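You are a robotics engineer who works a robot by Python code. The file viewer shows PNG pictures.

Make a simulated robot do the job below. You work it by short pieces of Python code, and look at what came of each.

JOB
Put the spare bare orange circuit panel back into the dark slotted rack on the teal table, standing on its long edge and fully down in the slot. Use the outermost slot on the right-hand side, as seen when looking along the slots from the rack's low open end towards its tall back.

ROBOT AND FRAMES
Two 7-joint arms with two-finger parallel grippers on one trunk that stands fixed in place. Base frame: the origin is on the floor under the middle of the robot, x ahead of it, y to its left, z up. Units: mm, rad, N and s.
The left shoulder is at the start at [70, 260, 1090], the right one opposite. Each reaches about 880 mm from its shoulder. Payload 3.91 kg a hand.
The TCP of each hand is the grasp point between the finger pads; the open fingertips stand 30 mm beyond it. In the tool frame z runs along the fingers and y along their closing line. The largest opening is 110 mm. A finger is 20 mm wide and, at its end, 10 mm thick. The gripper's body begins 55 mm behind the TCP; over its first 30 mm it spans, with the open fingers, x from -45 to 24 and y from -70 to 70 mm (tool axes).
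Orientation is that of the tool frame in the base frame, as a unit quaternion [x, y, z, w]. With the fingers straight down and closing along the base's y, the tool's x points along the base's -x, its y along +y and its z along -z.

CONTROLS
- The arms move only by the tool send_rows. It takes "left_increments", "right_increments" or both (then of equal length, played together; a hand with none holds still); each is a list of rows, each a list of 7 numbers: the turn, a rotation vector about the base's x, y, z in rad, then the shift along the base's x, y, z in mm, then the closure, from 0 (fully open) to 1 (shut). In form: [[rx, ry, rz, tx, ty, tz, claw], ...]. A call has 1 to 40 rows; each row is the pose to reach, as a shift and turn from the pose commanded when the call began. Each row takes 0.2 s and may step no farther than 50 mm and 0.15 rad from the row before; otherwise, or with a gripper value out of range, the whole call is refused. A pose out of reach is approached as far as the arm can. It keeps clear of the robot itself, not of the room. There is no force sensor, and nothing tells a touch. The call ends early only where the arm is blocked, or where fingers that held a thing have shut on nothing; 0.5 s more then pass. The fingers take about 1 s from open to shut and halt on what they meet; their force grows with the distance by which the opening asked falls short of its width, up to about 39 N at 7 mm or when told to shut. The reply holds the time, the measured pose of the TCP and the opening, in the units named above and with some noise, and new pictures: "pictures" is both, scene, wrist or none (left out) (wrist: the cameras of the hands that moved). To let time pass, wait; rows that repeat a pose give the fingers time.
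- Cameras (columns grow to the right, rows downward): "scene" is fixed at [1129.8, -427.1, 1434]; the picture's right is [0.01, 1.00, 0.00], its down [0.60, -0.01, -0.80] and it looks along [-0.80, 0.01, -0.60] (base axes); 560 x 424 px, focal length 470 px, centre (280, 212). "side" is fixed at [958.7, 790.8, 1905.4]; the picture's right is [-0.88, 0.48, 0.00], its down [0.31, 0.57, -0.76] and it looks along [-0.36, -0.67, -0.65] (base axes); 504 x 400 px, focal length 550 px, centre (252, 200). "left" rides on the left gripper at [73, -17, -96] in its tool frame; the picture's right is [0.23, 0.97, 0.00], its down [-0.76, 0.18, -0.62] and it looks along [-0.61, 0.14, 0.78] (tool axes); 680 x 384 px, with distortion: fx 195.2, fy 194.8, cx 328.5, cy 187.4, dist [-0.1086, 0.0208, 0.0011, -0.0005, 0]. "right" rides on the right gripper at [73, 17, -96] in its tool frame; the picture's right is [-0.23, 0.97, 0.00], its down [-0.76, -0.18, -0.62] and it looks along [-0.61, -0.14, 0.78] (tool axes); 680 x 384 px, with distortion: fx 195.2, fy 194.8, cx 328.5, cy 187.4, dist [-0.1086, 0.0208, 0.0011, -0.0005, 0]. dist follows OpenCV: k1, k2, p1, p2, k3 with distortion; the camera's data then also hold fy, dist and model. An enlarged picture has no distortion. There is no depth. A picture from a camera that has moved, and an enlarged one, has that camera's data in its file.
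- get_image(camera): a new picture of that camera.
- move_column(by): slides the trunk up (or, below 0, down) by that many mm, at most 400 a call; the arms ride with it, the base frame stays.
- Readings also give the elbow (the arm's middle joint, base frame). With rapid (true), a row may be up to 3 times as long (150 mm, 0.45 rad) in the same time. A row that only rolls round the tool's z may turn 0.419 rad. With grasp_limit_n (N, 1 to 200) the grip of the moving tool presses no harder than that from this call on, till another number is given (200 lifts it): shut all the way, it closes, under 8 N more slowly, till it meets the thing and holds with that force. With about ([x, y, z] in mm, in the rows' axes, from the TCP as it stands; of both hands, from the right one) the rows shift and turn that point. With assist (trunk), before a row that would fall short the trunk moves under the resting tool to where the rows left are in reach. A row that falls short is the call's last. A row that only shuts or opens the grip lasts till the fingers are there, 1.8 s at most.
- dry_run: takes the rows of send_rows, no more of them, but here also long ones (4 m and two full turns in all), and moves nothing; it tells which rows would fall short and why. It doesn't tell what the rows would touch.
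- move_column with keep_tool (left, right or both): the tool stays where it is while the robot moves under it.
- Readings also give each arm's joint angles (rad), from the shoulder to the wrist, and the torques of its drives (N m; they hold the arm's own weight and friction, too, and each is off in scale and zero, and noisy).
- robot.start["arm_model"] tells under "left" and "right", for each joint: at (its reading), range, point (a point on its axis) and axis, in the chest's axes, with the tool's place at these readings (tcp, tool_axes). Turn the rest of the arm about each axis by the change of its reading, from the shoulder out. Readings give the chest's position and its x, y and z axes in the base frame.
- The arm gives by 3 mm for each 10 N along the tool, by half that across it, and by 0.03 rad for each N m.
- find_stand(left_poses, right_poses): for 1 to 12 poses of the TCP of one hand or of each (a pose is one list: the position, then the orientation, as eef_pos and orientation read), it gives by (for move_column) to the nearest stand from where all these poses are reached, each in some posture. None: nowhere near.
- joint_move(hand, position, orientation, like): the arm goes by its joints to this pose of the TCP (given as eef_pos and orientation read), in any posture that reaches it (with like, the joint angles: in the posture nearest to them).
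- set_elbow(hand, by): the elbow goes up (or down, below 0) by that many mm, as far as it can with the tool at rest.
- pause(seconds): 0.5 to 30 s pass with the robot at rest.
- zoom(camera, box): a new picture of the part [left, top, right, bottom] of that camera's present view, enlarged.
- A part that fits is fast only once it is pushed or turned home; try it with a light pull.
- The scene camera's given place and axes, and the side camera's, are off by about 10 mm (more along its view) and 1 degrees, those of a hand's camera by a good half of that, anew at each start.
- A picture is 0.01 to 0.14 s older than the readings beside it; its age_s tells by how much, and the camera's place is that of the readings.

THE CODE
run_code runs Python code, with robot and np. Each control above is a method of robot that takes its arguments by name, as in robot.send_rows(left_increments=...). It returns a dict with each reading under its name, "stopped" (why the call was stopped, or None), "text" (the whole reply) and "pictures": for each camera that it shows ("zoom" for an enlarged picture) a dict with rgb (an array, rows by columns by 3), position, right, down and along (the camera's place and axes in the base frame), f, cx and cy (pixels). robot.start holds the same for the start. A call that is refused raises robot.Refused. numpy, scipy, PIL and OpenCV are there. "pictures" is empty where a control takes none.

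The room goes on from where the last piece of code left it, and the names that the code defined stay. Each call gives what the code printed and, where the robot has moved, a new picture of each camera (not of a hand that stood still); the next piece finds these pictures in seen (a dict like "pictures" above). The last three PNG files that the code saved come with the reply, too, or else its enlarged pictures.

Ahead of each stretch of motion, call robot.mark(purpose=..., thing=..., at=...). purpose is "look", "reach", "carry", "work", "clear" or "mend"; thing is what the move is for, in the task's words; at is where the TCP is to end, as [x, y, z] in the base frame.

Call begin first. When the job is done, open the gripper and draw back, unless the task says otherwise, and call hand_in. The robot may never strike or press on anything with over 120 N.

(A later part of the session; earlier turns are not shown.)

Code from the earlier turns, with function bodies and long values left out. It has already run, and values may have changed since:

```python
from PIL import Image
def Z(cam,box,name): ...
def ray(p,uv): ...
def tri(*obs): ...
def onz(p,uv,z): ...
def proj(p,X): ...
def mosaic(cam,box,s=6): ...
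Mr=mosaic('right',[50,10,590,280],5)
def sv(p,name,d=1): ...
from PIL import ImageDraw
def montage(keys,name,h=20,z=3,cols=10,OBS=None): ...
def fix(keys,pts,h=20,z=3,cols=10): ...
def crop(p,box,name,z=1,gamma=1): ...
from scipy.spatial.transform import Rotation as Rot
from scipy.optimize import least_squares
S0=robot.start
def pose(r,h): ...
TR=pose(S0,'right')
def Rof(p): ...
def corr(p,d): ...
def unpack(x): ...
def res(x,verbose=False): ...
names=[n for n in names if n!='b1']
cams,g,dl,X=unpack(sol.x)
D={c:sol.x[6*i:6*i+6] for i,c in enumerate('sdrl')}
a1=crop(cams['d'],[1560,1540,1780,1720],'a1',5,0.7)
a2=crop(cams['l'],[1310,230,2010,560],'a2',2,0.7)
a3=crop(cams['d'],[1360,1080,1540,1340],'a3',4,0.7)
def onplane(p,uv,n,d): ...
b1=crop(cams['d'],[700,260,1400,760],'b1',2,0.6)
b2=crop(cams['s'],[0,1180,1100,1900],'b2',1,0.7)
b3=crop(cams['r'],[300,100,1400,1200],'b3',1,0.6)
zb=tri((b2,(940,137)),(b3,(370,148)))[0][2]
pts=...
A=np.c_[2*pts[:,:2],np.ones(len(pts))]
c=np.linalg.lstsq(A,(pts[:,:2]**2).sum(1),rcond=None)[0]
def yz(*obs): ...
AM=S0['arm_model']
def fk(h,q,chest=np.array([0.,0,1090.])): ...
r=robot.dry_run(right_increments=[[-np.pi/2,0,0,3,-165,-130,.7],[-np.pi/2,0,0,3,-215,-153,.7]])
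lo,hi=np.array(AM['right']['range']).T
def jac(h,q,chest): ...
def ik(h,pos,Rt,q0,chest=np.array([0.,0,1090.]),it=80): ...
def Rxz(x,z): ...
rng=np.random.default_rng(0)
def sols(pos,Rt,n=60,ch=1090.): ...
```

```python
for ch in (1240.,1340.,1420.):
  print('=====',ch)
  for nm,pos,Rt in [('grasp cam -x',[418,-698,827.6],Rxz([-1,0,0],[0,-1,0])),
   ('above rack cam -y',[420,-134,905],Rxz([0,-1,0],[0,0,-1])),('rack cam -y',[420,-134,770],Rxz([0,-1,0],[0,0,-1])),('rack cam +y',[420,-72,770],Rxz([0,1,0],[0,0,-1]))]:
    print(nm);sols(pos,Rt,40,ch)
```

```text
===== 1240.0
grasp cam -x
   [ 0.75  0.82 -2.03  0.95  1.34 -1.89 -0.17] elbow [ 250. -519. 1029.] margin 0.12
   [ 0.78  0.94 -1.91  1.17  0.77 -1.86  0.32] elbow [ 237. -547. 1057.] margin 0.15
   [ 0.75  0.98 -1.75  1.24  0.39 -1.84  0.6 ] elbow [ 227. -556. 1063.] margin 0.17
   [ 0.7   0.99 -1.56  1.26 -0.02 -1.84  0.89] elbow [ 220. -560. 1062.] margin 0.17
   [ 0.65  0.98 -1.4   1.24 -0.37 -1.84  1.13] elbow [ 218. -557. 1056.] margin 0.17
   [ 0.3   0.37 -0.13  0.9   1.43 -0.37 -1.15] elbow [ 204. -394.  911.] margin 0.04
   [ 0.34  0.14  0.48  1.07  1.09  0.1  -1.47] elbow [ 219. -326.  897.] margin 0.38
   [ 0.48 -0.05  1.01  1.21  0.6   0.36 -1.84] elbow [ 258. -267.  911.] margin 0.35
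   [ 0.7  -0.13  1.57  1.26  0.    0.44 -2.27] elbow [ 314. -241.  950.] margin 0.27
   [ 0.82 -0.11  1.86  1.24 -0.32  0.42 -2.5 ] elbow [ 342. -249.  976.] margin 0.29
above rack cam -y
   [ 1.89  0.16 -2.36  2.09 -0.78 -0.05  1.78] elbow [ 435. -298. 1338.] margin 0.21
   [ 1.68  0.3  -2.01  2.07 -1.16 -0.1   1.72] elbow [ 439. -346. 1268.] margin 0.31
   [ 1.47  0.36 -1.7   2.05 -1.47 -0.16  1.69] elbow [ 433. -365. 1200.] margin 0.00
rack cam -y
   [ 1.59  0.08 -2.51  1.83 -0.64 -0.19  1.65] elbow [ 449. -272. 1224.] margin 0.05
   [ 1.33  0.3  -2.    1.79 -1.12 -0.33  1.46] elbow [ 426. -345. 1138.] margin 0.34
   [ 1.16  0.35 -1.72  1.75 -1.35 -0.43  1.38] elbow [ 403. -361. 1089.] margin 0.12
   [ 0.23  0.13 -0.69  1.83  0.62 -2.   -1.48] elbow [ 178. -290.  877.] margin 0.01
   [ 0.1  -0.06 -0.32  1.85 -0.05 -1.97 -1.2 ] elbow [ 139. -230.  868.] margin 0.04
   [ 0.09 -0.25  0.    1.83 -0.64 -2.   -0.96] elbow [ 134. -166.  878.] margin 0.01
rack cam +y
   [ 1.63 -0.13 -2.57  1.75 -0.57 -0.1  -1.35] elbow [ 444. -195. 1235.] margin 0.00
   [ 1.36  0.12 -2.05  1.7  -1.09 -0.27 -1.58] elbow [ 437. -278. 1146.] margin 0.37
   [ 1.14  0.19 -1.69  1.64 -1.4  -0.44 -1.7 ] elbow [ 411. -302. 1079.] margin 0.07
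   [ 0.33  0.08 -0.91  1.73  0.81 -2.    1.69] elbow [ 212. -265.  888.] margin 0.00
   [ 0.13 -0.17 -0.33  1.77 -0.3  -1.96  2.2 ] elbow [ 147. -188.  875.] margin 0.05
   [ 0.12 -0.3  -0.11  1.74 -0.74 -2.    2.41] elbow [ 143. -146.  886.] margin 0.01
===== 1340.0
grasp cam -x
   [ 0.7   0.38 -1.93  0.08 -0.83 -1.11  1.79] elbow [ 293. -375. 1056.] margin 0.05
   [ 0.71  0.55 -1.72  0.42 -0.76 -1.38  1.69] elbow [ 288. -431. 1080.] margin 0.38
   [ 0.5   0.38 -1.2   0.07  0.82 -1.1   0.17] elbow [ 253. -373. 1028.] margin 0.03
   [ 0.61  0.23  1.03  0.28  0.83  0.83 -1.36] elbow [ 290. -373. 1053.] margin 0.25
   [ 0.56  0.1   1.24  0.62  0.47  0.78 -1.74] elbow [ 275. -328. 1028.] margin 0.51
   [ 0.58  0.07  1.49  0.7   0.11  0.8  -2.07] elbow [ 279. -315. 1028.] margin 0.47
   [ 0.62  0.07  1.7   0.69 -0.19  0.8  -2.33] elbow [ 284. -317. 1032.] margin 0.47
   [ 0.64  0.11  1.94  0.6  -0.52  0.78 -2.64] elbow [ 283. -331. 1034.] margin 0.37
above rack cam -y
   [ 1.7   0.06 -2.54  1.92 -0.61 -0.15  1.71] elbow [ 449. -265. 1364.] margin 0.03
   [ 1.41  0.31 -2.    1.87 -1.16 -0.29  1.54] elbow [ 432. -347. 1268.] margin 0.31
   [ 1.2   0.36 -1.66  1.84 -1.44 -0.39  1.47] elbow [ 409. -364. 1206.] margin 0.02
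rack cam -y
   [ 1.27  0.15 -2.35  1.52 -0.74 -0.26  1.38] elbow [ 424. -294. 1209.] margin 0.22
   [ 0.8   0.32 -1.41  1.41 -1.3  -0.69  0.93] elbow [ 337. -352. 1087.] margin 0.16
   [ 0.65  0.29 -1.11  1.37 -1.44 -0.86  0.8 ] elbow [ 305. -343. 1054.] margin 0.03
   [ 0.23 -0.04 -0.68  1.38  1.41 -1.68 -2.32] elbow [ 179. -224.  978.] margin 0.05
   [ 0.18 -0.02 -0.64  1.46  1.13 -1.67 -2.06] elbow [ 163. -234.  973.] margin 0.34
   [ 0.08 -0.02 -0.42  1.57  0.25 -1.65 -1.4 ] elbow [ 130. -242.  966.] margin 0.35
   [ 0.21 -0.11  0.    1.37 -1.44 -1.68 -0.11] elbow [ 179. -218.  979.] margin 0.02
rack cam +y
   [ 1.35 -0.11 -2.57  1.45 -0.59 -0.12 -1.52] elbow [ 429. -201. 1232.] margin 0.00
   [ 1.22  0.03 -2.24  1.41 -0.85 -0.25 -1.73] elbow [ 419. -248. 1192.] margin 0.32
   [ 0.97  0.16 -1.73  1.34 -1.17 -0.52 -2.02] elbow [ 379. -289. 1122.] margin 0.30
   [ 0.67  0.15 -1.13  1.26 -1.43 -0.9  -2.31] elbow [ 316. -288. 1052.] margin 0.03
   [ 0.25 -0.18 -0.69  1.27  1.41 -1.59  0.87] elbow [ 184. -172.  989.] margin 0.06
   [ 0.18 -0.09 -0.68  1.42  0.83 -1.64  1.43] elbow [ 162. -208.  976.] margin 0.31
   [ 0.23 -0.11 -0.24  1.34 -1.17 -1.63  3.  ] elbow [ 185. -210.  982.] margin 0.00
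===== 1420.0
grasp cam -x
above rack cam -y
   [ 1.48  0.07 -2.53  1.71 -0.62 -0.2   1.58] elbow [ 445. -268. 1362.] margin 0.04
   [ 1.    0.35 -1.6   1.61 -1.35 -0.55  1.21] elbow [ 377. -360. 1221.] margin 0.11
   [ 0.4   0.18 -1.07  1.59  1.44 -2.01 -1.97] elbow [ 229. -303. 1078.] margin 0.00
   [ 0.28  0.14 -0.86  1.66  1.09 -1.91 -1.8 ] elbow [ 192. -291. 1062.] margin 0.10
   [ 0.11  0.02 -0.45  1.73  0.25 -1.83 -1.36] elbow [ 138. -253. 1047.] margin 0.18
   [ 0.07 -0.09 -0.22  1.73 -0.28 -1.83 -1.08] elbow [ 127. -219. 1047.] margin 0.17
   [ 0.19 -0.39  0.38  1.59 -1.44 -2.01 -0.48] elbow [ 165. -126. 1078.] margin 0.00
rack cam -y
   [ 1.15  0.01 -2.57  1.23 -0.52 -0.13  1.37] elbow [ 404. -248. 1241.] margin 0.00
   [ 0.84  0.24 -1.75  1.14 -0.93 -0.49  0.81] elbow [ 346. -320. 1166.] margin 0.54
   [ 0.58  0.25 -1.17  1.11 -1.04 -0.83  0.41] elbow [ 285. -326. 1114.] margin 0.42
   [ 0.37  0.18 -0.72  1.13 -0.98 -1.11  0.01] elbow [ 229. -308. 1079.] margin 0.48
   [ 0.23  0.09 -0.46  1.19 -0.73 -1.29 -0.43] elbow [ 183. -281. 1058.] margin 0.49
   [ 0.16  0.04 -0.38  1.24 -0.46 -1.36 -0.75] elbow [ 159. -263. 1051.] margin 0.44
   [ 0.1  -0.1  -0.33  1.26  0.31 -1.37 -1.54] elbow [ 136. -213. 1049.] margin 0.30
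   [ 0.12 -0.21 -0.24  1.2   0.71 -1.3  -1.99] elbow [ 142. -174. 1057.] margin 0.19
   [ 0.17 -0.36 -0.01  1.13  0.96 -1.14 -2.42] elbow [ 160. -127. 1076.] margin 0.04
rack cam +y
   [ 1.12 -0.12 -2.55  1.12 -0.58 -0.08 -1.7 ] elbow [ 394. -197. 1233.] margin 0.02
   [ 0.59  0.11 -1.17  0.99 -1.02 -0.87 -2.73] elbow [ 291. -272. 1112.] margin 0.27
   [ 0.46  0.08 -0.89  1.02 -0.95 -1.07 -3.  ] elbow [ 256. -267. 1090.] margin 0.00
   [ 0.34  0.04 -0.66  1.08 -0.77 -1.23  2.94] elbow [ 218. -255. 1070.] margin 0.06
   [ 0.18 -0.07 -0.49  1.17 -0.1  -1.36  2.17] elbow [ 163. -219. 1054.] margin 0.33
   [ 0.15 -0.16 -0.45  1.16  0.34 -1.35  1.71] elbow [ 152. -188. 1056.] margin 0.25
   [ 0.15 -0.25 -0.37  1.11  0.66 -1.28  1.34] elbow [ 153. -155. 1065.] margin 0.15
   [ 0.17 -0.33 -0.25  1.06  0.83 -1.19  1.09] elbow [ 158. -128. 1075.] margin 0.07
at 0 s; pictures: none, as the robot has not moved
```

```python
def Rz(a):return Rot.from_rotvec([0,0,a]).as_matrix()
def Rx(a):return Rot.from_rotvec([a,0,0]).as_matrix()
def Ry(a):return Rot.from_rotvec([0,a,0]).as_matrix()
def row(T0,T,c):return [float(v) for v in np.r_[Rot.from_matrix(T[1]@T0[1].T).as_rotvec(),T[0]-T0[0],c]]
PC=np.array([449.4,-779.8,827.6])
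def route(al,gx=420,flip=False):
    Rg=Rz(al)@Rxz([-1,0,0],[0,-1,0]);pg=np.array([gx,-698,827.6])
    Q=Rz(-np.pi/2 if flip else np.pi/2)@Rx(np.pi/2)
    pf=np.array([420.1,-103,604.5+84])+Q@(pg-PC);Rf=Q@Rg
    return [(pg-50*Rg[:,2]+[0,0,5],Rg),(pg,Rg),(pg+[0,20,70],Rg),(pf+[0,0,150],Rf),(pf,Rf)]
for h in (0,100,150,200,250):
    for al in (0,20,35):
        W=[TR]+route(np.radians(al));W=[(p-[0,0,h],R) for p,R in W]
        r=robot.dry_run(right_increments=[row(TR,T,.7) for T in W]);print(h,al,r['text'][:230])
```

```text
0 0 right hand would fall short: row 2, 3, 4, 5, 6 (row 2: joint 2, 5 at its end (1 is at the shoulder); short by 80.0 mm and 0.593 rad; the last pose is in reach with the trunk moved by 50.0 mm; with assist the robot looks for a plac
0 20 right hand would fall short: row 2, 3, 4, 5, 6 (row 2: joint 2, 5, 7 at its end (1 is at the shoulder); short by 74.0 mm and 0.524 rad; another posture of the arm reaches the last pose; with assist the robot looks for a place from
0 35 right hand would fall short: row 2, 3, 4, 5, 6 (row 2: joint 2, 7 at its end (1 is at the shoulder); short by 76.0 mm and 0.559 rad; another posture of the arm reaches the last pose; with assist the robot looks for a place from wh
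100 0 right hand would fall short: row 2, 3, 4, 5, 6 (row 2: joint 1, 2 at its end (1 is at the shoulder); short by 104.0 mm and 0.733 rad; another posture of the arm reaches the last pose; with assist the robot looks for a place from w
100 20 right hand would fall short: row 2, 3, 4, 5, 6 (row 2: joint 1, 2 at its end (1 is at the shoulder); short by 100.0 mm and 0.698 rad; another posture of the arm reaches the last pose; with assist the robot looks for a place from w
100 35 right hand would fall short: row 2, 3, 4, 5, 6 (row 2: joint 1, 2 at its end (1 is at the shoulder); short by 98.0 mm and 0.716 rad; another posture of the arm reaches the last pose; with assist the robot looks for a place from wh
150 0 right hand would fall short: row 2, 3, 4, 5, 6 (row 2: joint 1, 2 at its end (1 is at the shoulder); short by 126.0 mm and 0.89 rad; another posture of the arm reaches the last pose; with assist the robot looks for a place from wh
150 20 right hand would fall short: row 2, 3, 4, 5, 6 (row 2: joint 1, 2 at its end (1 is at the shoulder); short by 123.0 mm and 0.873 rad; another posture of the arm reaches the last pose; with assist the robot looks for a place from w
150 35 right hand would fall short: row 2, 3, 4, 5, 6 (row 2: joint 1, 2 at its end (1 is at the shoulder); short by 122.0 mm and 0.873 rad; another posture of the arm reaches the last pose; with assist the robot looks for a place from w
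200 0 right hand would fall short: row 2, 3, 4, 5, 6 (row 2: joint 1, 2 at its end (1 is at the shoulder); short by 152.0 mm and 1.065 rad; another posture of the arm reaches the last pose; with assist the robot looks for a place from w
200 20 right hand would fall short: row 2, 3, 4, 5, 6 (row 2: joint 1, 2 at its end (1 is at the shoulder); short by 149.0 mm and 1.047 rad; another posture of the arm reaches the last pose; with assist the robot looks for a place from w
200 35 right hand would fall short: row 2, 3, 4, 5, 6 (row 2: joint 1 at its end (1 is at the shoulder); short by 149.0 mm and 1.065 rad; another posture of the arm reaches the last pose; with assist the robot looks for a place from whic
250 0 right hand would fall short: row 2, 3, 4, 5, 6 (row 2: joint 1, 2 at its end (1 is at the shoulder); short by 184.0 mm and 1.274 rad; another posture of the arm reaches the last pose; with assist the robot looks for a place from w
250 20 right hand would fall short: row 2, 3, 4, 5, 6 (row 2: joint 1, 2 at its end (1 is at the shoulder); short by 183.0 mm and 1.292 rad; another posture of the arm reaches the last pose; with assist the robot looks for a place from w
250 35 right hand would fall short: row 2, 3, 4, 5, 6 (row 2: joint 1 at its end (1 is at the shoulder); short by 184.0 mm and 1.309 rad; another posture of the arm reaches the last pose; with assist the robot looks for a place from whic
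at 0 s; pictures: scene, side
```

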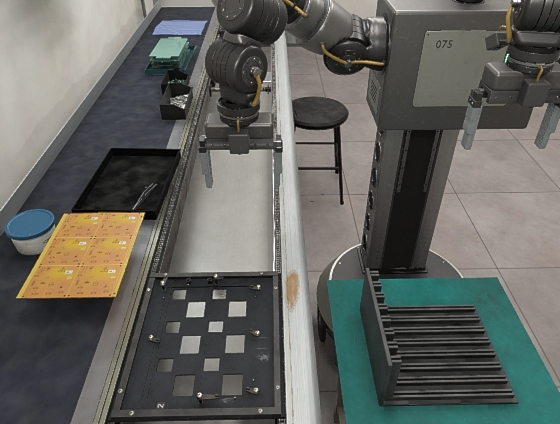

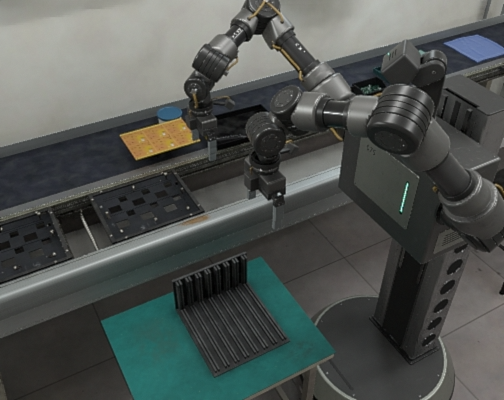

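```python
from scipy.optimize import minimize
from scipy.spatial.transform import Slerp
def ikopt(pos,Rt,q0,chest,w=0.0):
    mid=(lo+hi)/2
    def f(q):
        p,R,P,A=fk('right',q,chest)
        m=np.minimum(q-lo,hi-q)
        return np.r_[p-pos,200*Rot.from_matrix(R@Rt.T).as_rotvec(),3*np.exp(-m/0.25),w*(q-q0)]
    s=least_squares(f,q0);return s.x,np.linalg.norm(s.fun[:6])
def interp(A,B,n):
    sl=Slerp([0,1],Rot.from_matrix([A[1],B[1]]));return [(A[0]+(B[0]-A[0])*t,sl(t).as_matrix()) for t in np.linspace(0,1,n+1)[1:]]
qs=np.array(S0['right_joint angles'])
for h in (100,150,200,240):
    for al in (0,15,30):
        c=np.array([0,0,1090.+h]);W=route(np.radians(al))
        W=[(W[0][0]+[0,0,65],W[0][1])]+W
        path=[W[0]]+interp(W[0],W[1],1)+interp(W[1],W[2],1)+interp(W[2],W[3],1)+interp(W[3],W[4],6)+interp(W[4],W[5],1)
        q=np.array([0.7,0.99,-1.56,1.26,-0.02,-1.84,0.89]);ms=[];Q=[]
        for p,R in path:
            q,e=ikopt(p,R,q,c,0.3);ms.append(np.minimum(q-lo,hi-q).min() if e<1 else -9);Q.append(q)
        tp=np.array([fk('right',qs+(Q[0]-qs)*t,c)[0] for t in np.linspace(0,1,21)])
        u=tp[-1]-tp[0];u/=np.linalg.norm(u);dv=np.linalg.norm(np.cross(tp-tp[0],u),axis=1).max()
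        print(h,al,np.array(ms),'dev %.0f'%dv,tp.min(0).round(),Q[0],Q[-1])
```

```text
100 0 [-0.12 -0.05  0.1  -0.03 -0.08 -0.13 -9.   -9.   -9.   -9.   -0.12] dev 115 [ 414. -740.  894.] [ 0.87  1.17 -1.57  1.72 -0.   -2.13  0.7 ] [ 0.17 -0.03 -0.38  1.96  0.06 -2.13 -1.24]
100 15 [ 0.01  0.06  0.21  0.11  0.15  0.17  0.05 -0.1  -9.   -9.   -0.08] dev 86 [ 398. -717.  873.] [ 1.16  1.25 -2.01  1.88 -0.15 -1.99  0.98] [ 0.11 -0.16 -0.16  1.99  0.24 -2.09 -1.6 ]
100 30 [ 0.09  0.11  0.27  0.18  0.32  0.13  0.02 -0.03 -9.   -9.   -0.12] dev 97 [ 324. -725.  857.] [ 1.27  1.3  -2.13  1.94 -0.79 -1.92  1.59] [ 0.11 -0.28  0.05  1.97  0.46 -2.13 -1.99]
150 0 [-0.07  0.03  0.17  0.02 -0.02 -0.05 -0.11 -9.   -9.   -9.    0.04] dev 133 [ 414. -752.  893.] [ 0.79  1.09 -1.57  1.59 -0.   -2.07  0.78] [ 0.13 -0.01 -0.41  1.85  0.11 -1.97 -1.27]
150 15 [ 0.05  0.11  0.27  0.14  0.17  0.23  0.15  0.01 -9.   -9.    0.07] dev 104 [ 388. -726.  874.] [ 1.04  1.17 -1.99  1.74 -0.12 -1.96  1.05] [ 0.07 -0.13 -0.21  1.87  0.42 -1.94 -1.74]
150 30 [0.1  0.15 0.3  0.2  0.29 0.24 0.1  0.09 0.19 0.37 0.68] dev 114 [ 313. -728.  856.] [ 1.16  1.19 -2.17  1.8  -0.73 -1.91  1.67] [ 1.11  0.67 -1.79  1.83 -0.69 -0.2   0.94]
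200 0 [ 0.    0.12  0.33  0.08  0.04  0.03  0.01 -0.07 -0.18 -9.    0.19] dev 151 [ 410. -765.  892.] [ 0.73  0.99 -1.57  1.43 -0.   -2.    0.84] [ 0.11  0.01 -0.45  1.72  0.23 -1.82 -1.35]
200 15 [ 0.09  0.18  0.36  0.19  0.21  0.29  0.26  0.15 -0.07 -9.    0.21] dev 122 [ 376. -737.  876.] [ 0.92  1.07 -1.96  1.59 -0.11 -1.91  1.11] [ 0.07 -0.13 -0.26  1.72  0.71 -1.8  -2.  ]
200 30 [0.13 0.21 0.22 0.24 0.29 0.31 0.23 0.2  0.28 0.45 0.81] dev 131 [ 299. -734.  858.] [ 1.04  1.08 -2.17  1.63 -0.7  -1.87  1.75] [ 0.99  0.63 -1.76  1.69 -0.64 -0.18  0.82]
240 0 [ 0.07  0.32  0.5   0.15  0.1   0.09  0.1   0.05 -0.05 -0.15  0.32] dev 165 [ 398. -776.  890.] [ 0.68  0.91 -1.57  1.28 -0.   -1.94  0.89] [ 0.09 -0.   -0.46  1.6   0.33 -1.69 -1.44]
240 15 [ 0.14  0.26  0.48  0.24  0.25  0.33  0.36  0.28  0.07 -0.11  0.2 ] dev 137 [ 363. -748.  877.] [ 0.83  0.99 -1.93  1.44 -0.11 -1.86  1.16] [ 0.07 -0.21 -0.16  1.57  0.81 -1.66 -2.2 ]
240 30 [0.18 0.31 0.2  0.3  0.3  0.14 0.33 0.3  0.37 0.54 0.83] dev 147 [ 281. -741.  860.] [ 0.95  0.98 -2.15  1.48 -0.71 -1.83  1.83] [ 0.91  0.59 -1.73  1.56 -0.6  -0.15  0.72]
at 0 s; pictures: none, as the robot has not moved
```

```python
al=np.radians(30);Rg=Rz(al)@Rxz([-1,0,0],[0,-1,0]);pg=np.array([428,-697,827.6]);c=np.array([0,0,1290.])
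import itertools
GP=np.array(list(itertools.product([-10,10],[-68,68],[30,-50]))+list(itertools.product([-45,24],[-70,70],[-55,-100]))+list(itertools.product([55,95],[0,35],[-80,-120]))+list(itertools.product([-50,50],[-50,50],[-150,-240])),float)
def sweep(q0,q1,c):
    o=[]
    for t in np.linspace(0,1,11):
        p,R,P,A=fk('right',q0+(q1-q0)*t,c);G=p+GP@R.T
        print('%.1f'%t,p.round(),R[:,2],'low',G[G[:,2].argmin()].round(),'ymin %.0f'%G[:,1].min(),'elbow',P[3].round())
for back,up,pit in [(75,100,20),(80,130,30)]:
    R1=Rz(al)@Rx(np.radians(pit))@Rxz([-1,0,0],[0,-1,0]);p1=pg-back*Rg[:,2]+[0,0,up]
    q1,e=ikopt(p1,R1,np.array([1.04,1.08,-2.0,1.63,-0.7,-1.87,1.75]),c,0.3);print(p1,q1,e,np.minimum(q1-lo,hi-q1))
    sweep(qs,q1,c)
print('wall',yz((cams['s'],(300,1000)),(cams['d'],(600,400))))
```

```text
[ 390.5  -632.05  927.6 ] [ 1.1   1.29 -1.93  1.95 -0.81 -1.61  1.55] 0.010576210348824699 [1.87 1.27 0.64 0.57 0.65 0.4  1.45]
0.0 [ 414. -478. 1181.] [ 0.  0. -1.] low [ 404. -546. 1151.] ymin -549 elbow [ 186. -548. 1508.]
0.1 [ 404. -551. 1160.] [ 0.12 -0.1  -0.99] low [ 403. -485. 1123.] ymin -622 elbow [ 146. -574. 1489.]
0.2 [ 386. -611. 1130.] [ 0.2  -0.2  -0.96] low [ 392. -550. 1087.] ymin -684 elbow [ 113. -596. 1461.]
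0.3 [ 365. -656. 1092.] [ 0.24 -0.3  -0.92] low [ 375. -599. 1044.] ymin -730 elbow [  89. -614. 1426.]
0.4 [ 346. -684. 1049.] [ 0.25 -0.4  -0.88] low [ 358. -632.  996.] ymin -758 elbow [  75. -627. 1388.]
0.5 [ 334. -696. 1006.] [ 0.25 -0.48 -0.84] low [ 344. -650.  947.] ymin -770 elbow [  71. -635. 1348.]
0.6 [ 329. -695.  966.] [ 0.25 -0.56 -0.79] low [ 336. -656.  903.] ymin -768 elbow [  77. -639. 1310.]
0.7 [ 334. -685.  936.] [ 0.27 -0.64 -0.72] low [ 336. -654.  868.] ymin -757 elbow [  93. -639. 1276.]
0.8 [ 347. -669.  919.] [ 0.31 -0.72 -0.62] low [ 344. -649.  846.] ymin -738 elbow [ 117. -634. 1249.]
0.9 [ 366. -651.  915.] [ 0.38 -0.78 -0.5 ] low [ 361. -644.  841.] ymin -712 elbow [ 148. -627. 1230.]
1.0 [ 391. -632.  928.] [ 0.47 -0.81 -0.34] low [ 402. -631.  853.] ymin -682 elbow [ 182. -616. 1221.]
[ 388.   -627.72  957.6 ] [-0.15  1.33 -0.31  2.07 -0.76 -1.46  1.02] 0.020599221231732013 [1.   1.23 2.26 0.44 0.71 0.55 1.98]
0.0 [ 414. -478. 1181.] [ 0.  0. -1.] low [ 404. -546. 1151.] ymin -549 elbow [ 186. -548. 1508.]
0.1 [ 426. -512. 1156.] [ 0.13 -0.05 -0.99] low [ 415. -446. 1121.] ymin -582 elbow [ 171. -571. 1483.]
0.2 [ 435. -542. 1131.] [ 0.24 -0.11 -0.96] low [ 423. -480. 1090.] ymin -613 elbow [ 158. -590. 1456.]
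0.3 [ 441. -569. 1107.] [ 0.34 -0.17 -0.92] low [ 430. -512. 1060.] ymin -641 elbow [ 145. -606. 1426.]
0.4 [ 444. -592. 1083.] [ 0.42 -0.25 -0.87] low [ 434. -540. 1029.] ymin -665 elbow [ 132. -619. 1395.]
0.5 [ 442. -611. 1060.] [ 0.48 -0.33 -0.81] low [ 434. -566. 1000.] ymin -683 elbow [ 121. -629. 1362.]
0.6 [ 438. -625. 1037.] [ 0.51 -0.42 -0.75] low [ 431. -588.  972.] ymin -696 elbow [ 111. -635. 1328.]
0.7 [ 430. -634. 1015.] [ 0.52 -0.51 -0.69] low [ 423. -606.  946.] ymin -703 elbow [ 102. -638. 1293.]
0.8 [ 418. -638.  995.] [ 0.51 -0.59 -0.62] low [ 412. -618.  922.] ymin -703 elbow [  95. -637. 1258.]
0.9 [ 404. -636.  975.] [ 0.48 -0.67 -0.56] low [ 396. -625.  901.] ymin -697 elbow [  89. -633. 1223.]
1.0 [ 388. -628.  958.] [ 0.43 -0.75 -0.5 ] low [ 375. -626.  884.] ymin -685 elbow [  84. -625. 1188.]
wall [-1055.38   725.02]
at 0 s; pictures: none, as the robot has not moved
```

```python
back,up,pit=80,115,28
R1=Rz(al)@Rx(np.radians(pit))@Rxz([-1,0,0],[0,-1,0]);p1=pg-back*Rg[:,2]+[0,0,up]
for seed in ([0.55,1.3,-1.15,2.0,-0.6,-1.5,1.1],[0.75,1.3,-1.45,2.0,-0.7,-1.5,1.3]):
    q1,e=ik('right',p1,R1,seed,c);print(p1,q1,e);sweep(qs,q1,c)
    W=route(al,428);W=[(p1,R1)]+W;q=q1
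    for A,B in zip(W[:-1],W[1:]):
        m=9
        for p,R in interp(A,B,30):
            q,e=ik('right',p,R,q,c);m=min(m,np.minimum(q-lo,hi-q).min())
        print('   ',B[0].round(),q,'%.2f %.2f'%(e,m),fk('right',q,c)[2][3].round())
print(robot.find_stand(right_poses=[list(map(float,np.r_[p,Rot.from_matrix(R).as_quat()])) for p,R in W])['text'])
```

```text
[ 388.   -627.72  942.6 ] [ 0.57  1.41 -1.24  2.04 -0.65 -1.48  1.19] 0.007103208616185795
0.0 [ 414. -478. 1181.] [ 0.  0. -1.] low [ 404. -546. 1151.] ymin -549 elbow [ 186. -548. 1508.]
0.1 [ 416. -531. 1161.] [ 0.13 -0.07 -0.99] low [ 409. -465. 1125.] ymin -601 elbow [ 158. -570. 1490.]
0.2 [ 414. -576. 1138.] [ 0.23 -0.16 -0.96] low [ 409. -515. 1096.] ymin -649 elbow [ 133. -590. 1467.]
0.3 [ 408. -614. 1112.] [ 0.31 -0.24 -0.92] low [ 406. -557. 1063.] ymin -688 elbow [ 113. -606. 1440.]
0.4 [ 401. -643. 1083.] [ 0.37 -0.33 -0.87] low [ 400. -592. 1028.] ymin -718 elbow [  98. -619. 1410.]
0.5 [ 394. -662. 1052.] [ 0.4  -0.42 -0.82] low [ 393. -617.  993.] ymin -737 elbow [  89. -629. 1377.]
0.6 [ 388. -671. 1023.] [ 0.42 -0.5  -0.76] low [ 387. -633.  958.] ymin -745 elbow [  85. -635. 1343.]
0.7 [ 384. -671.  995.] [ 0.43 -0.57 -0.7 ] low [ 382. -641.  926.] ymin -742 elbow [  87. -639. 1310.]
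0.8 [ 383. -663.  971.] [ 0.43 -0.64 -0.63] low [ 378. -642.  899.] ymin -730 elbow [  95. -639. 1278.]
0.9 [ 385. -648.  953.] [ 0.44 -0.71 -0.56] low [ 377. -637.  880.] ymin -710 elbow [ 108. -635. 1248.]
1.0 [ 388. -628.  943.] [ 0.44 -0.76 -0.47] low [ 394. -618.  868.] ymin -683 elbow [ 126. -629. 1222.]
    [ 403. -655.  833.] [ 0.88  0.9  -2.11  1.34 -0.82 -1.78  1.96] 0.00 0.23 [ 258. -540. 1116.]
    [ 428. -698.  828.] [ 0.98  0.81 -2.36  1.14 -0.77 -1.55  2.04] 0.02 0.21 [ 286. -520. 1118.]
    [ 428. -678.  898.] [ 1.09  1.01 -2.18  1.48 -0.91 -1.75  1.94] 0.03 0.21 [ 259. -567. 1171.]
    [ 420. -124.  920.] [ 1.59  0.6  -2.21  2.07 -0.48 -0.14  1.28] 0.00 0.00 [ 397. -452. 1280.]
    [ 420. -124.  770.] [ 1.26  0.5  -2.26  1.71 -0.28 -0.12  1.03] 0.03 0.30 [ 391. -420. 1168.]
[ 388.   -627.72  942.6 ] [ 0.59  1.42 -1.26  2.04 -0.61 -1.48  1.16] 0.00614728368034799
0.0 [ 414. -478. 1181.] [ 0.  0. -1.] low [ 404. -546. 1151.] ymin -549 elbow [ 186. -548. 1508.]
0.1 [ 416. -530. 1161.] [ 0.13 -0.07 -0.99] low [ 409. -465. 1125.] ymin -601 elbow [ 157. -570. 1490.]
0.2 [ 414. -576. 1138.] [ 0.24 -0.15 -0.96] low [ 409. -514. 1096.] ymin -648 elbow [ 133. -590. 1467.]
0.3 [ 409. -614. 1112.] [ 0.32 -0.24 -0.92] low [ 406. -557. 1063.] ymin -688 elbow [ 113. -606. 1440.]
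0.4 [ 402. -643. 1083.] [ 0.38 -0.33 -0.87] low [ 401. -591. 1028.] ymin -717 elbow [  97. -619. 1410.]
0.5 [ 395. -661. 1053.] [ 0.41 -0.41 -0.81] low [ 395. -616.  993.] ymin -736 elbow [  88. -629. 1378.]
0.6 [ 390. -670. 1023.] [ 0.43 -0.49 -0.76] low [ 389. -633.  958.] ymin -744 elbow [  84. -635. 1344.]
0.7 [ 386. -670.  995.] [ 0.44 -0.57 -0.69] low [ 384. -641.  926.] ymin -741 elbow [  86. -639. 1311.]
0.8 [ 385. -662.  971.] [ 0.44 -0.64 -0.63] low [ 380. -642.  899.] ymin -730 elbow [  94. -639. 1279.]
0.9 [ 385. -648.  954.] [ 0.44 -0.71 -0.55] low [ 378. -637.  880.] ymin -710 elbow [ 108. -636. 1250.]
1.0 [ 388. -628.  943.] [ 0.44 -0.76 -0.47] low [ 377. -628.  868.] ymin -683 elbow [ 126. -630. 1224.]
    [ 403. -655.  833.] [ 0.89  0.9  -2.12  1.34 -0.8  -1.78  1.94] 0.00 0.23 [ 258. -541. 1117.]
    [ 428. -698.  828.] [ 0.98  0.82 -2.36  1.15 -0.75 -1.56  2.02] 0.02 0.20 [ 285. -521. 1119.]
    [ 428. -678.  898.] [ 1.09  1.01 -2.19  1.48 -0.88 -1.75  1.92] 0.02 0.21 [ 259. -567. 1172.]
    [ 420. -124.  920.] [ 1.59  0.6  -2.21  2.07 -0.48 -0.14  1.28] 0.00 0.00 [ 397. -452. 1280.]
    [ 420. -124.  770.] [ 1.26  0.5  -2.26  1.71 -0.28 -0.12  1.03] 0.03 0.30 [ 391. -420. 1168.]
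by: 0.0
at 0 s; pictures: scene, side
```

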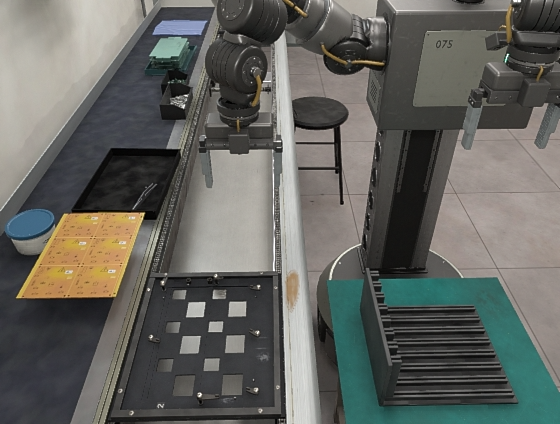

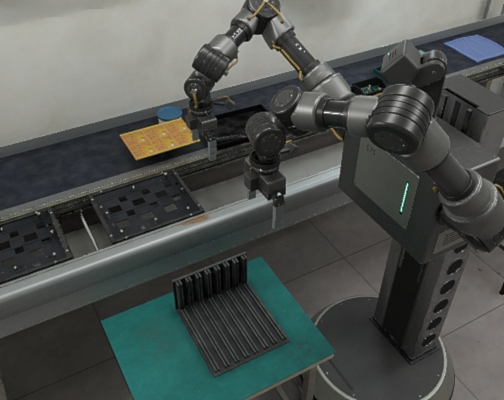

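```python
def L(a):return [float(v) for v in a]
robot.mark(purpose='reach',thing='orange circuit panel',at=L(pg))
r=robot.move_column(by=200);print(r['text'])
r=robot.joint_move(hand='right',position=L(p1),orientation=L(Rot.from_matrix(R1).as_quat()),like=[0.57,1.41,-1.24,2.04,-0.65,-1.48,1.19]);print(r['text'])
rj=r;CMD=(p1.copy(),R1.copy())
```

```text
clock: 2.9
left_eef_pos: [455.1, -49.6, 1276.0]
left_orientation: [-0.001, 1.0, 0.0, -0.001]
left_gripper_width: 109.8
left_joint angles: [2.499, -0.166, -2.072, 1.541, -0.881, 0.93, -2.906]
left_joint torques: [20.19, 5.42, 4.18, -8.43, 0.25, 0.3, 0.13]
left_elbow: [304.3, 170.2, 1576.9]
right_eef_pos: [412.8, -479.1, 1179.7]
right_orientation: [0.001, 1.0, 0.0, 0.0]
right_gripper_width: 109.9
right_joint angles: [-0.367, 2.251, 0.3, 2.007, -1.143, 0.499, 2.349]
right_joint torques: [12.61, 13.57, 6.44, -2.79, 0.03, 0.19, -0.18]
right_elbow: [185.2, -547.5, 1509.3]
trunk travel left (down, up): [-800.0, 140.0]
chest position: [-0.4, -0.0, 1292.1]
chest axes: [[1.0, 0.0, -0.0005], [0.0, 1.0, 0.0003], [0.0005, -0.0003, 1.0]]
clock: 5.9
left_eef_pos: [453.7, -50.1, 1276.5]
left_orientation: [-0.001, 1.0, 0.001, -0.001]
left_gripper_width: 109.8
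left_joint angles: [2.499, -0.166, -2.072, 1.543, -0.883, 0.929, -2.908]
left_joint torques: [18.97, 6.45, 4.8, -8.01, 0.35, 0.25, 0.15]
left_elbow: [303.1, 171.1, 1579.5]
right_eef_pos: [388.2, -627.9, 943.0]
right_orientation: [-0.221, 0.828, -0.497, 0.134]
right_gripper_width: 109.9
right_joint angles: [0.562, 1.415, -1.23, 2.04, -0.621, -1.475, 1.159]
right_joint torques: [8.55, 15.17, 6.36, 2.15, 0.5, -0.84, -0.15]
right_elbow: [126.2, -631.8, 1223.1]
trunk travel left (down, up): [-800.0, 140.0]
chest position: [0.0, -0.3, 1291.5]
chest axes: [[1.0, 0.0, 0.0], [0.0, 1.0, 0.0003], [0.0, -0.0003, 1.0]]
at 6 s; pictures: scene, right, left, side
```

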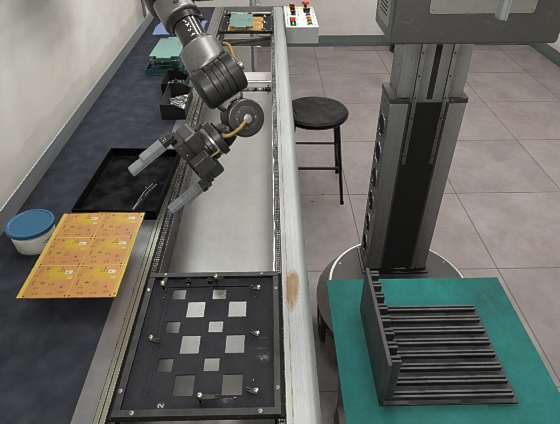

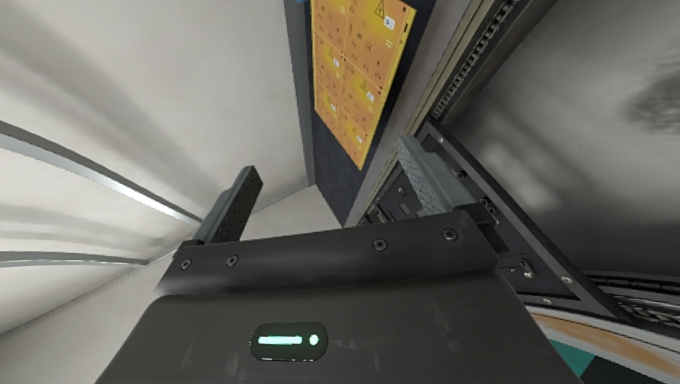

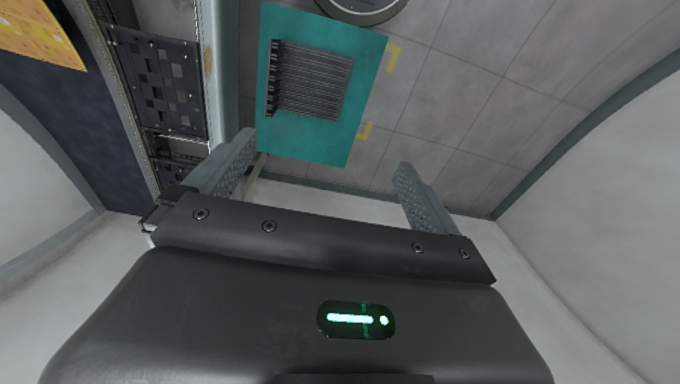

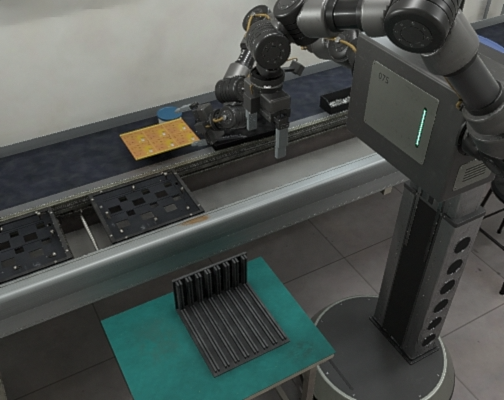

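```python
def shot(cam,pts,pad=12,minw=0):
    p=corr(robot.get_image(camera=cam)['pictures'][cam],D[{'scene':'s','side':'d','right':'r','left':'l'}[cam]])
    uv=np.array([proj(p,P) for P in pts]);H,W=p['rgb'].shape[:2]
    b=[max(0,int(uv[:,0].min()-pad)),max(0,int(uv[:,1].min()-pad)),min(W,int(uv[:,0].max()+pad)),min(H,int(uv[:,1].max()+pad))]
    return zm(cam,b)
def zm(cam,b):return corr(robot.zoom(camera=cam,box=b)['pictures']['zoom'],D[{'scene':'s','side':'d','right':'r','left':'l'}[cam]])
def over(p,pts,name,z=2,lines=(),gamma=0.8):
    q=crop(p,[0,0,p['rgb'].shape[1],p['rgb'].shape[0]],None,z,gamma);im=Image.fromarray(q['rgb']);d=ImageDraw.Draw(im)
    for P in pts:
        u,v=proj(q,P)-.5;d.line([u-5,v,u+5,v],fill='red');d.line([u,v-5,u,v+5],fill='red')
    for A,B in lines:
        d.line([tuple(proj(q,np.array(A)+(np.array(B)-A)*t)-.5) for t in np.linspace(0,1,12)],fill='cyan')
    im.save(name+'.png');return q
def tips(T,w):return [T[0]+T[1]@[sx*9.75,sy*(w/2+.9),30.1] for sx in(-1,1) for sy in(-1,1)]
T=pose(rj,'right');pp=[X[n] for n in names]+tips(T,109.9)
v1=over(shot('scene',tips(T,110)),pp,'v1');v2=over(zm('right',[290,0,520,215]),pp,'v2')
W=route(al,428)
print(robot.dry_run(right_increments=[row(CMD,T_,.7) for T_ in W])['text'])
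```

```text
every row is in reach
at 6 s; pictures: scene, side, v1.png, v2.png
```

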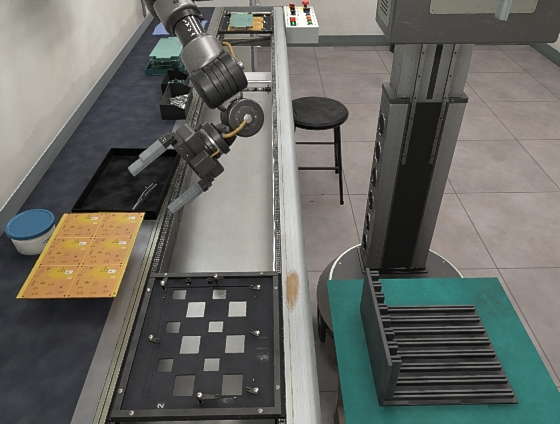

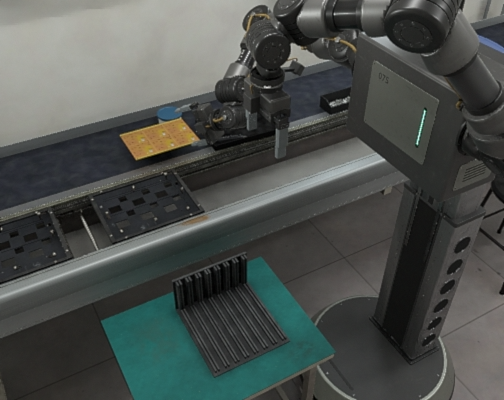

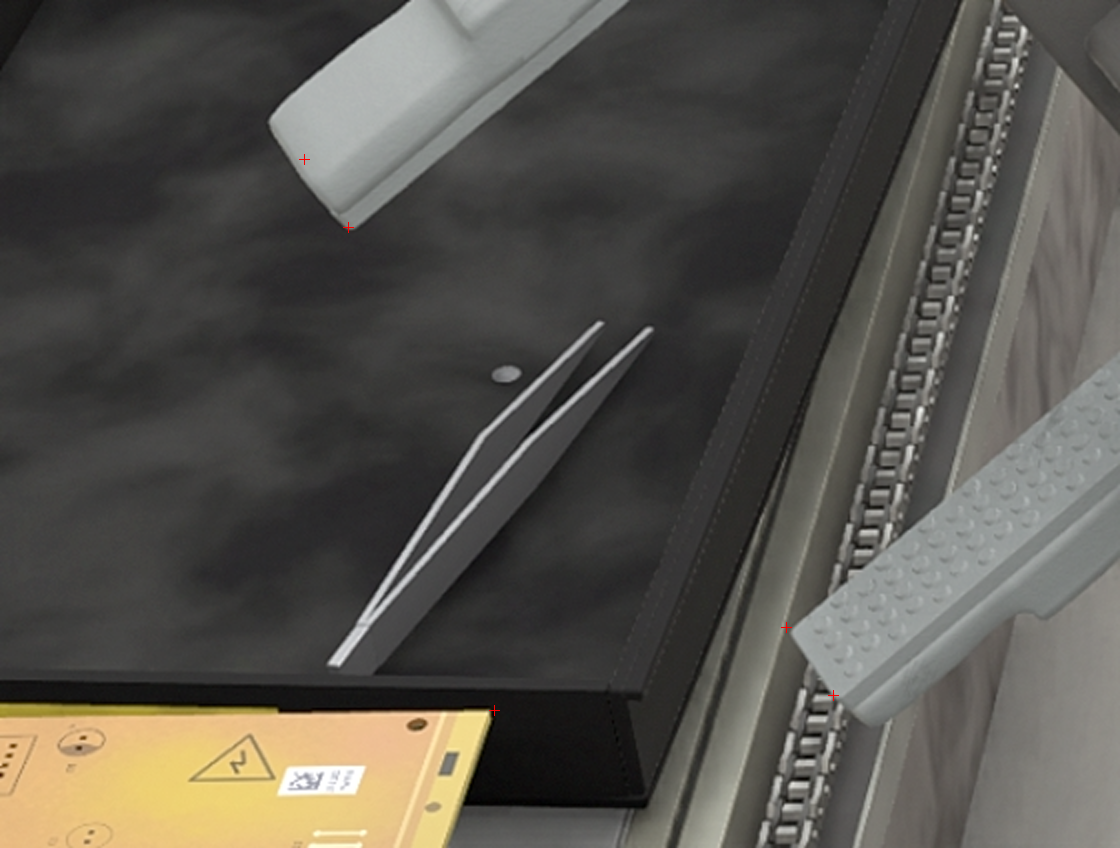

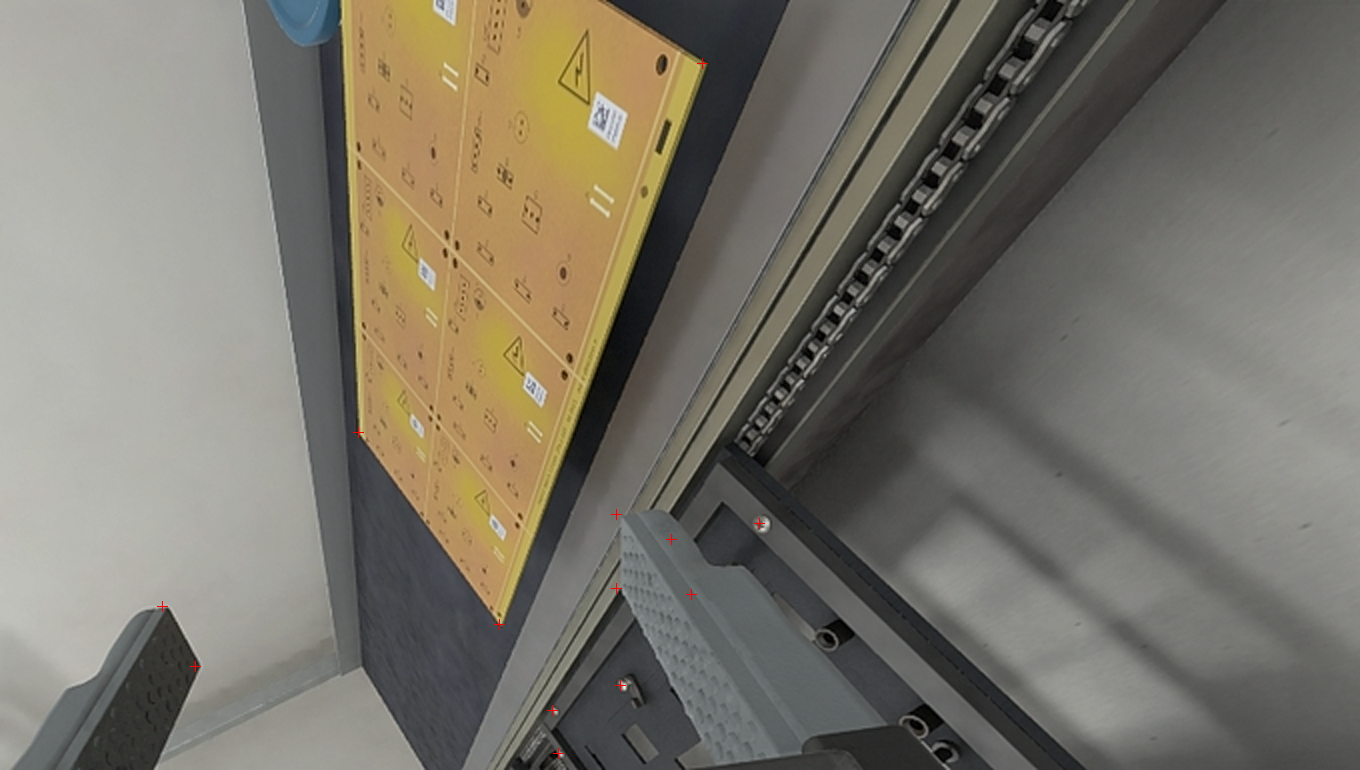

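```python
def send(path,claws,dry=False,**kw):
    global CMD
    if np.isscalar(claws):claws=[claws]*len(path)
    rows=[row(CMD,T_,c_) for T_,c_ in zip(path,claws)]
    t=robot.dry_run(right_increments=rows)['text']
    if dry or 'every row' not in t:print('DRY:',t);return None
    r=robot.send_rows(right_increments=rows,**kw)
    CMD=(np.array(path[-1][0],float),path[-1][1].copy());T=pose(r,'right')
    print('stopped',r['stopped'],'| pos',T[0],'err',T[0]-CMD[0],'rot err deg',np.degrees(Rot.from_matrix(T[1]@CMD[1].T).as_rotvec()),'w',r['right_gripper_width'])
    print('q',r['right_joint angles'],'tau',r['right_joint torques'],'elbow',r['right_elbow'],'chest',r['chest position'],'clock',r['clock'])
    return r
def ease(n):
    t=np.linspace(0,1,n+1)[1:];return 0.25*t+0.75*(3*t*t-2*t**3)
def bez(P,t):
    P=[np.array(p,float) for p in P]
    while len(P)>1:P=[a+(b-a)*t for a,b in zip(P[:-1],P[1:])]
    return P[0]
path=[];cl=[]
for t in ease(10):
    b_,u_,pt=bez([(80,115,28),(80,8,0),(48,2,0)],t)
    path.append((pg-b_*Rg[:,2]+[0,0,u_],Rz(al)@Rx(np.radians(pt))@Rxz([-1,0,0],[0,-1,0])));cl.append(min(.75,.2+t*1.6))
robot.mark(purpose='reach',thing='orange circuit panel',at=L(pg))
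r=send(path,cl)
T=pose(r,'right');pp=[X[n] for n in names]+tips(T,r['right_gripper_width'])
v2=over(zm('right',[230,30,460,230]),pp,'v2',gamma=.6)
```

```text
stopped None | pos [ 403.9 -654.8  829.9] err [-0.1   0.63  0.3 ] rot err deg [ 0.04 -0.16  0.16] w 27.1
q [0.892, 0.894, -2.133, 1.33, -0.791, -1.77, 1.939] tau [13.27, 9.75, 2.73, 0.61, -0.29, -0.86, -0.18] elbow [262.0, -539.8, 1112.3] chest [1.4, -0.7, 1289.9] clock 8.3
at 8 s; pictures: scene, right, side, v2.png
```

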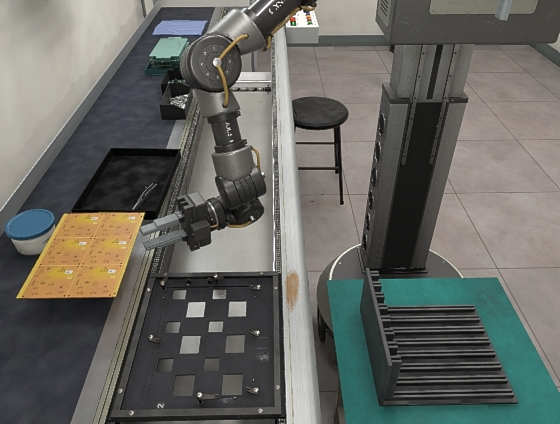

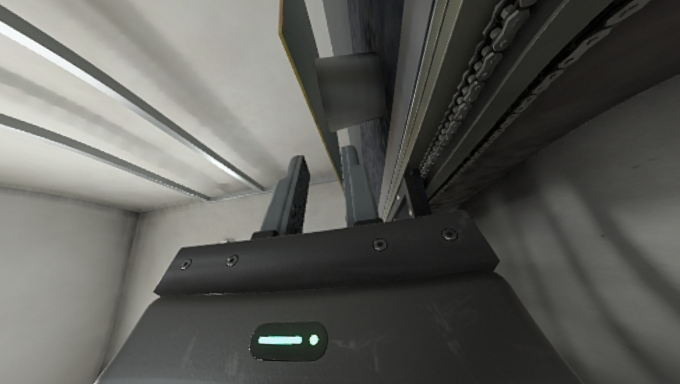

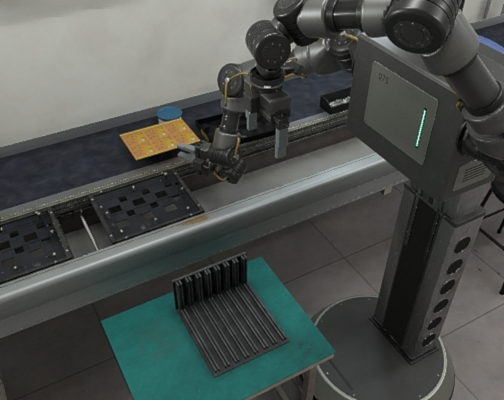

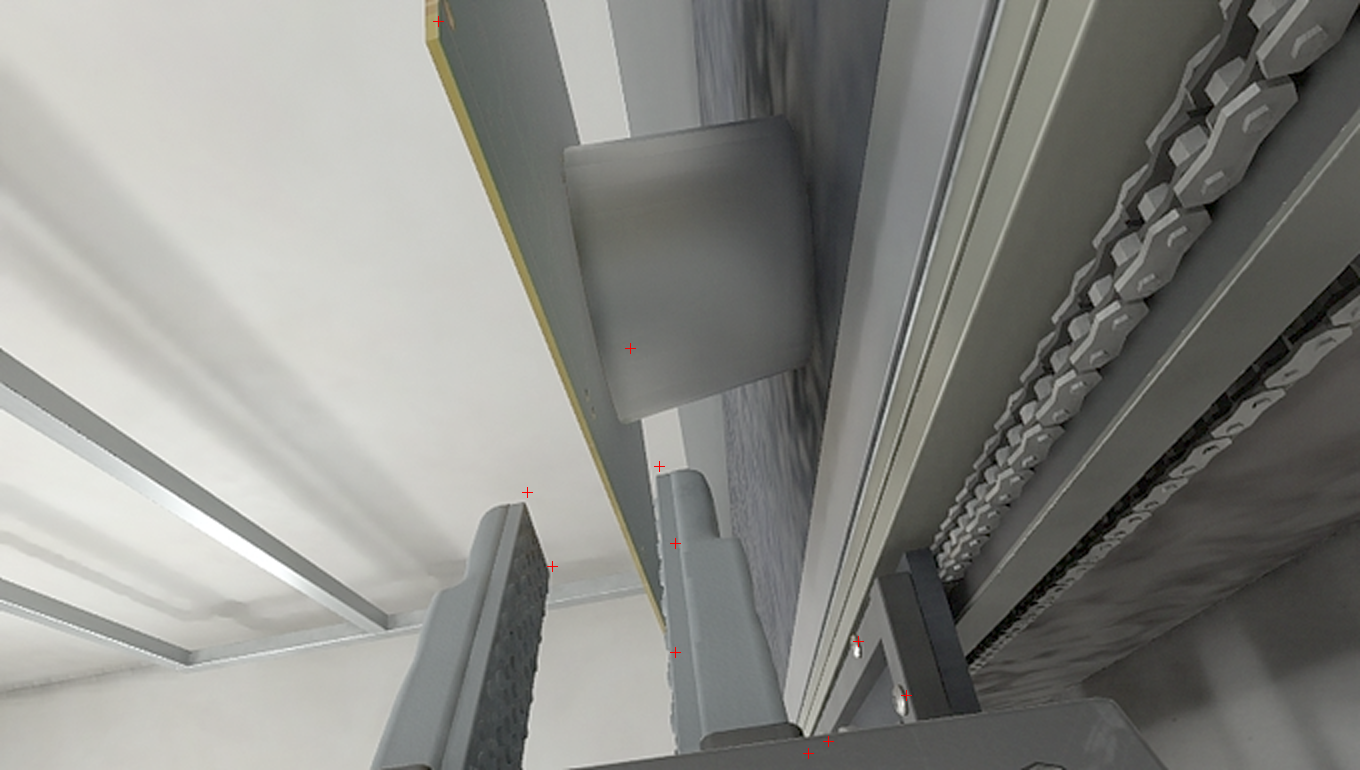

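```python
def relcam(p,T):return T[1].T@(p['position']-T[0]),np.degrees(Rot.from_matrix(T[1].T@Rof(p)@RC0.T).as_rotvec())
RC0=TR[1].T@Rof(Mr);PC0=TR[1].T@(Mr['position']-TR[0])
print(relcam(r['pictures']['right'],T))
for i in range(3):
    p=robot.get_image(camera='right')['pictures']['right'];print(relcam(p,T))
v1=over(shot('scene',tips(T,27)+[T[0]-100*T[1][:,2]],20),pp,'v1')
v3=over(shot('side',tips(T,27)+[T[0]-100*T[1][:,2]],20),pp,'v3')
def rigid(p,T):
    q=dict(p);R=T[1]@RC0;q.update(position=T[0]+T[1]@PC0,right=R[:,0],down=R[:,1],along=R[:,2]);return corr(q,D['r'])
v2=over(rigid(zm('right',[230,20,460,230]),T),pp,'v2',gamma=.6)
```

```text
Traceback (most recent call last):
  File "code24", line 4, in <module>
    print(relcam(r['pictures']['right'],T))
                 ~~~~~~~~~~~~~^^^^^^^^^
KeyError: 'right'
at 8 s; pictures: none, as the robot has not moved
```

```python
print(relcam(seen['right'],T) if 'right' in seen else None)
for i in range(3):
    p=robot.get_image(camera='right')['pictures']['right'];print(relcam(p,T))
v1=over(shot('scene',tips(T,27)+[T[0]-100*T[1][:,2]],20),pp,'v1')
v3=over(shot('side',tips(T,27)+[T[0]-100*T[1][:,2]],20),pp,'v3')
def rigid(p,T):
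    q=dict(p);R=T[1]@RC0;q.update(position=T[0]+T[1]@PC0,right=R[:,0],down=R[:,1],along=R[:,2]);return corr(q,D['r'])
v2=over(rigid(zm('right',[230,20,460,230]),T),pp,'v2',gamma=.6)
```

```text
(array([ 70.93,  15.44, -95.78]), array([-0.17,  0.11, -0.09]))
(array([ 70.93,  15.44, -95.78]), array([-0.17,  0.11, -0.09]))
(array([ 70.93,  15.44, -95.78]), array([-0.17,  0.11, -0.09]))
(array([ 70.93,  15.44, -95.78]), array([-0.17,  0.11, -0.09]))
at 8 s; pictures: v1.png, v3.png, v2.png
```

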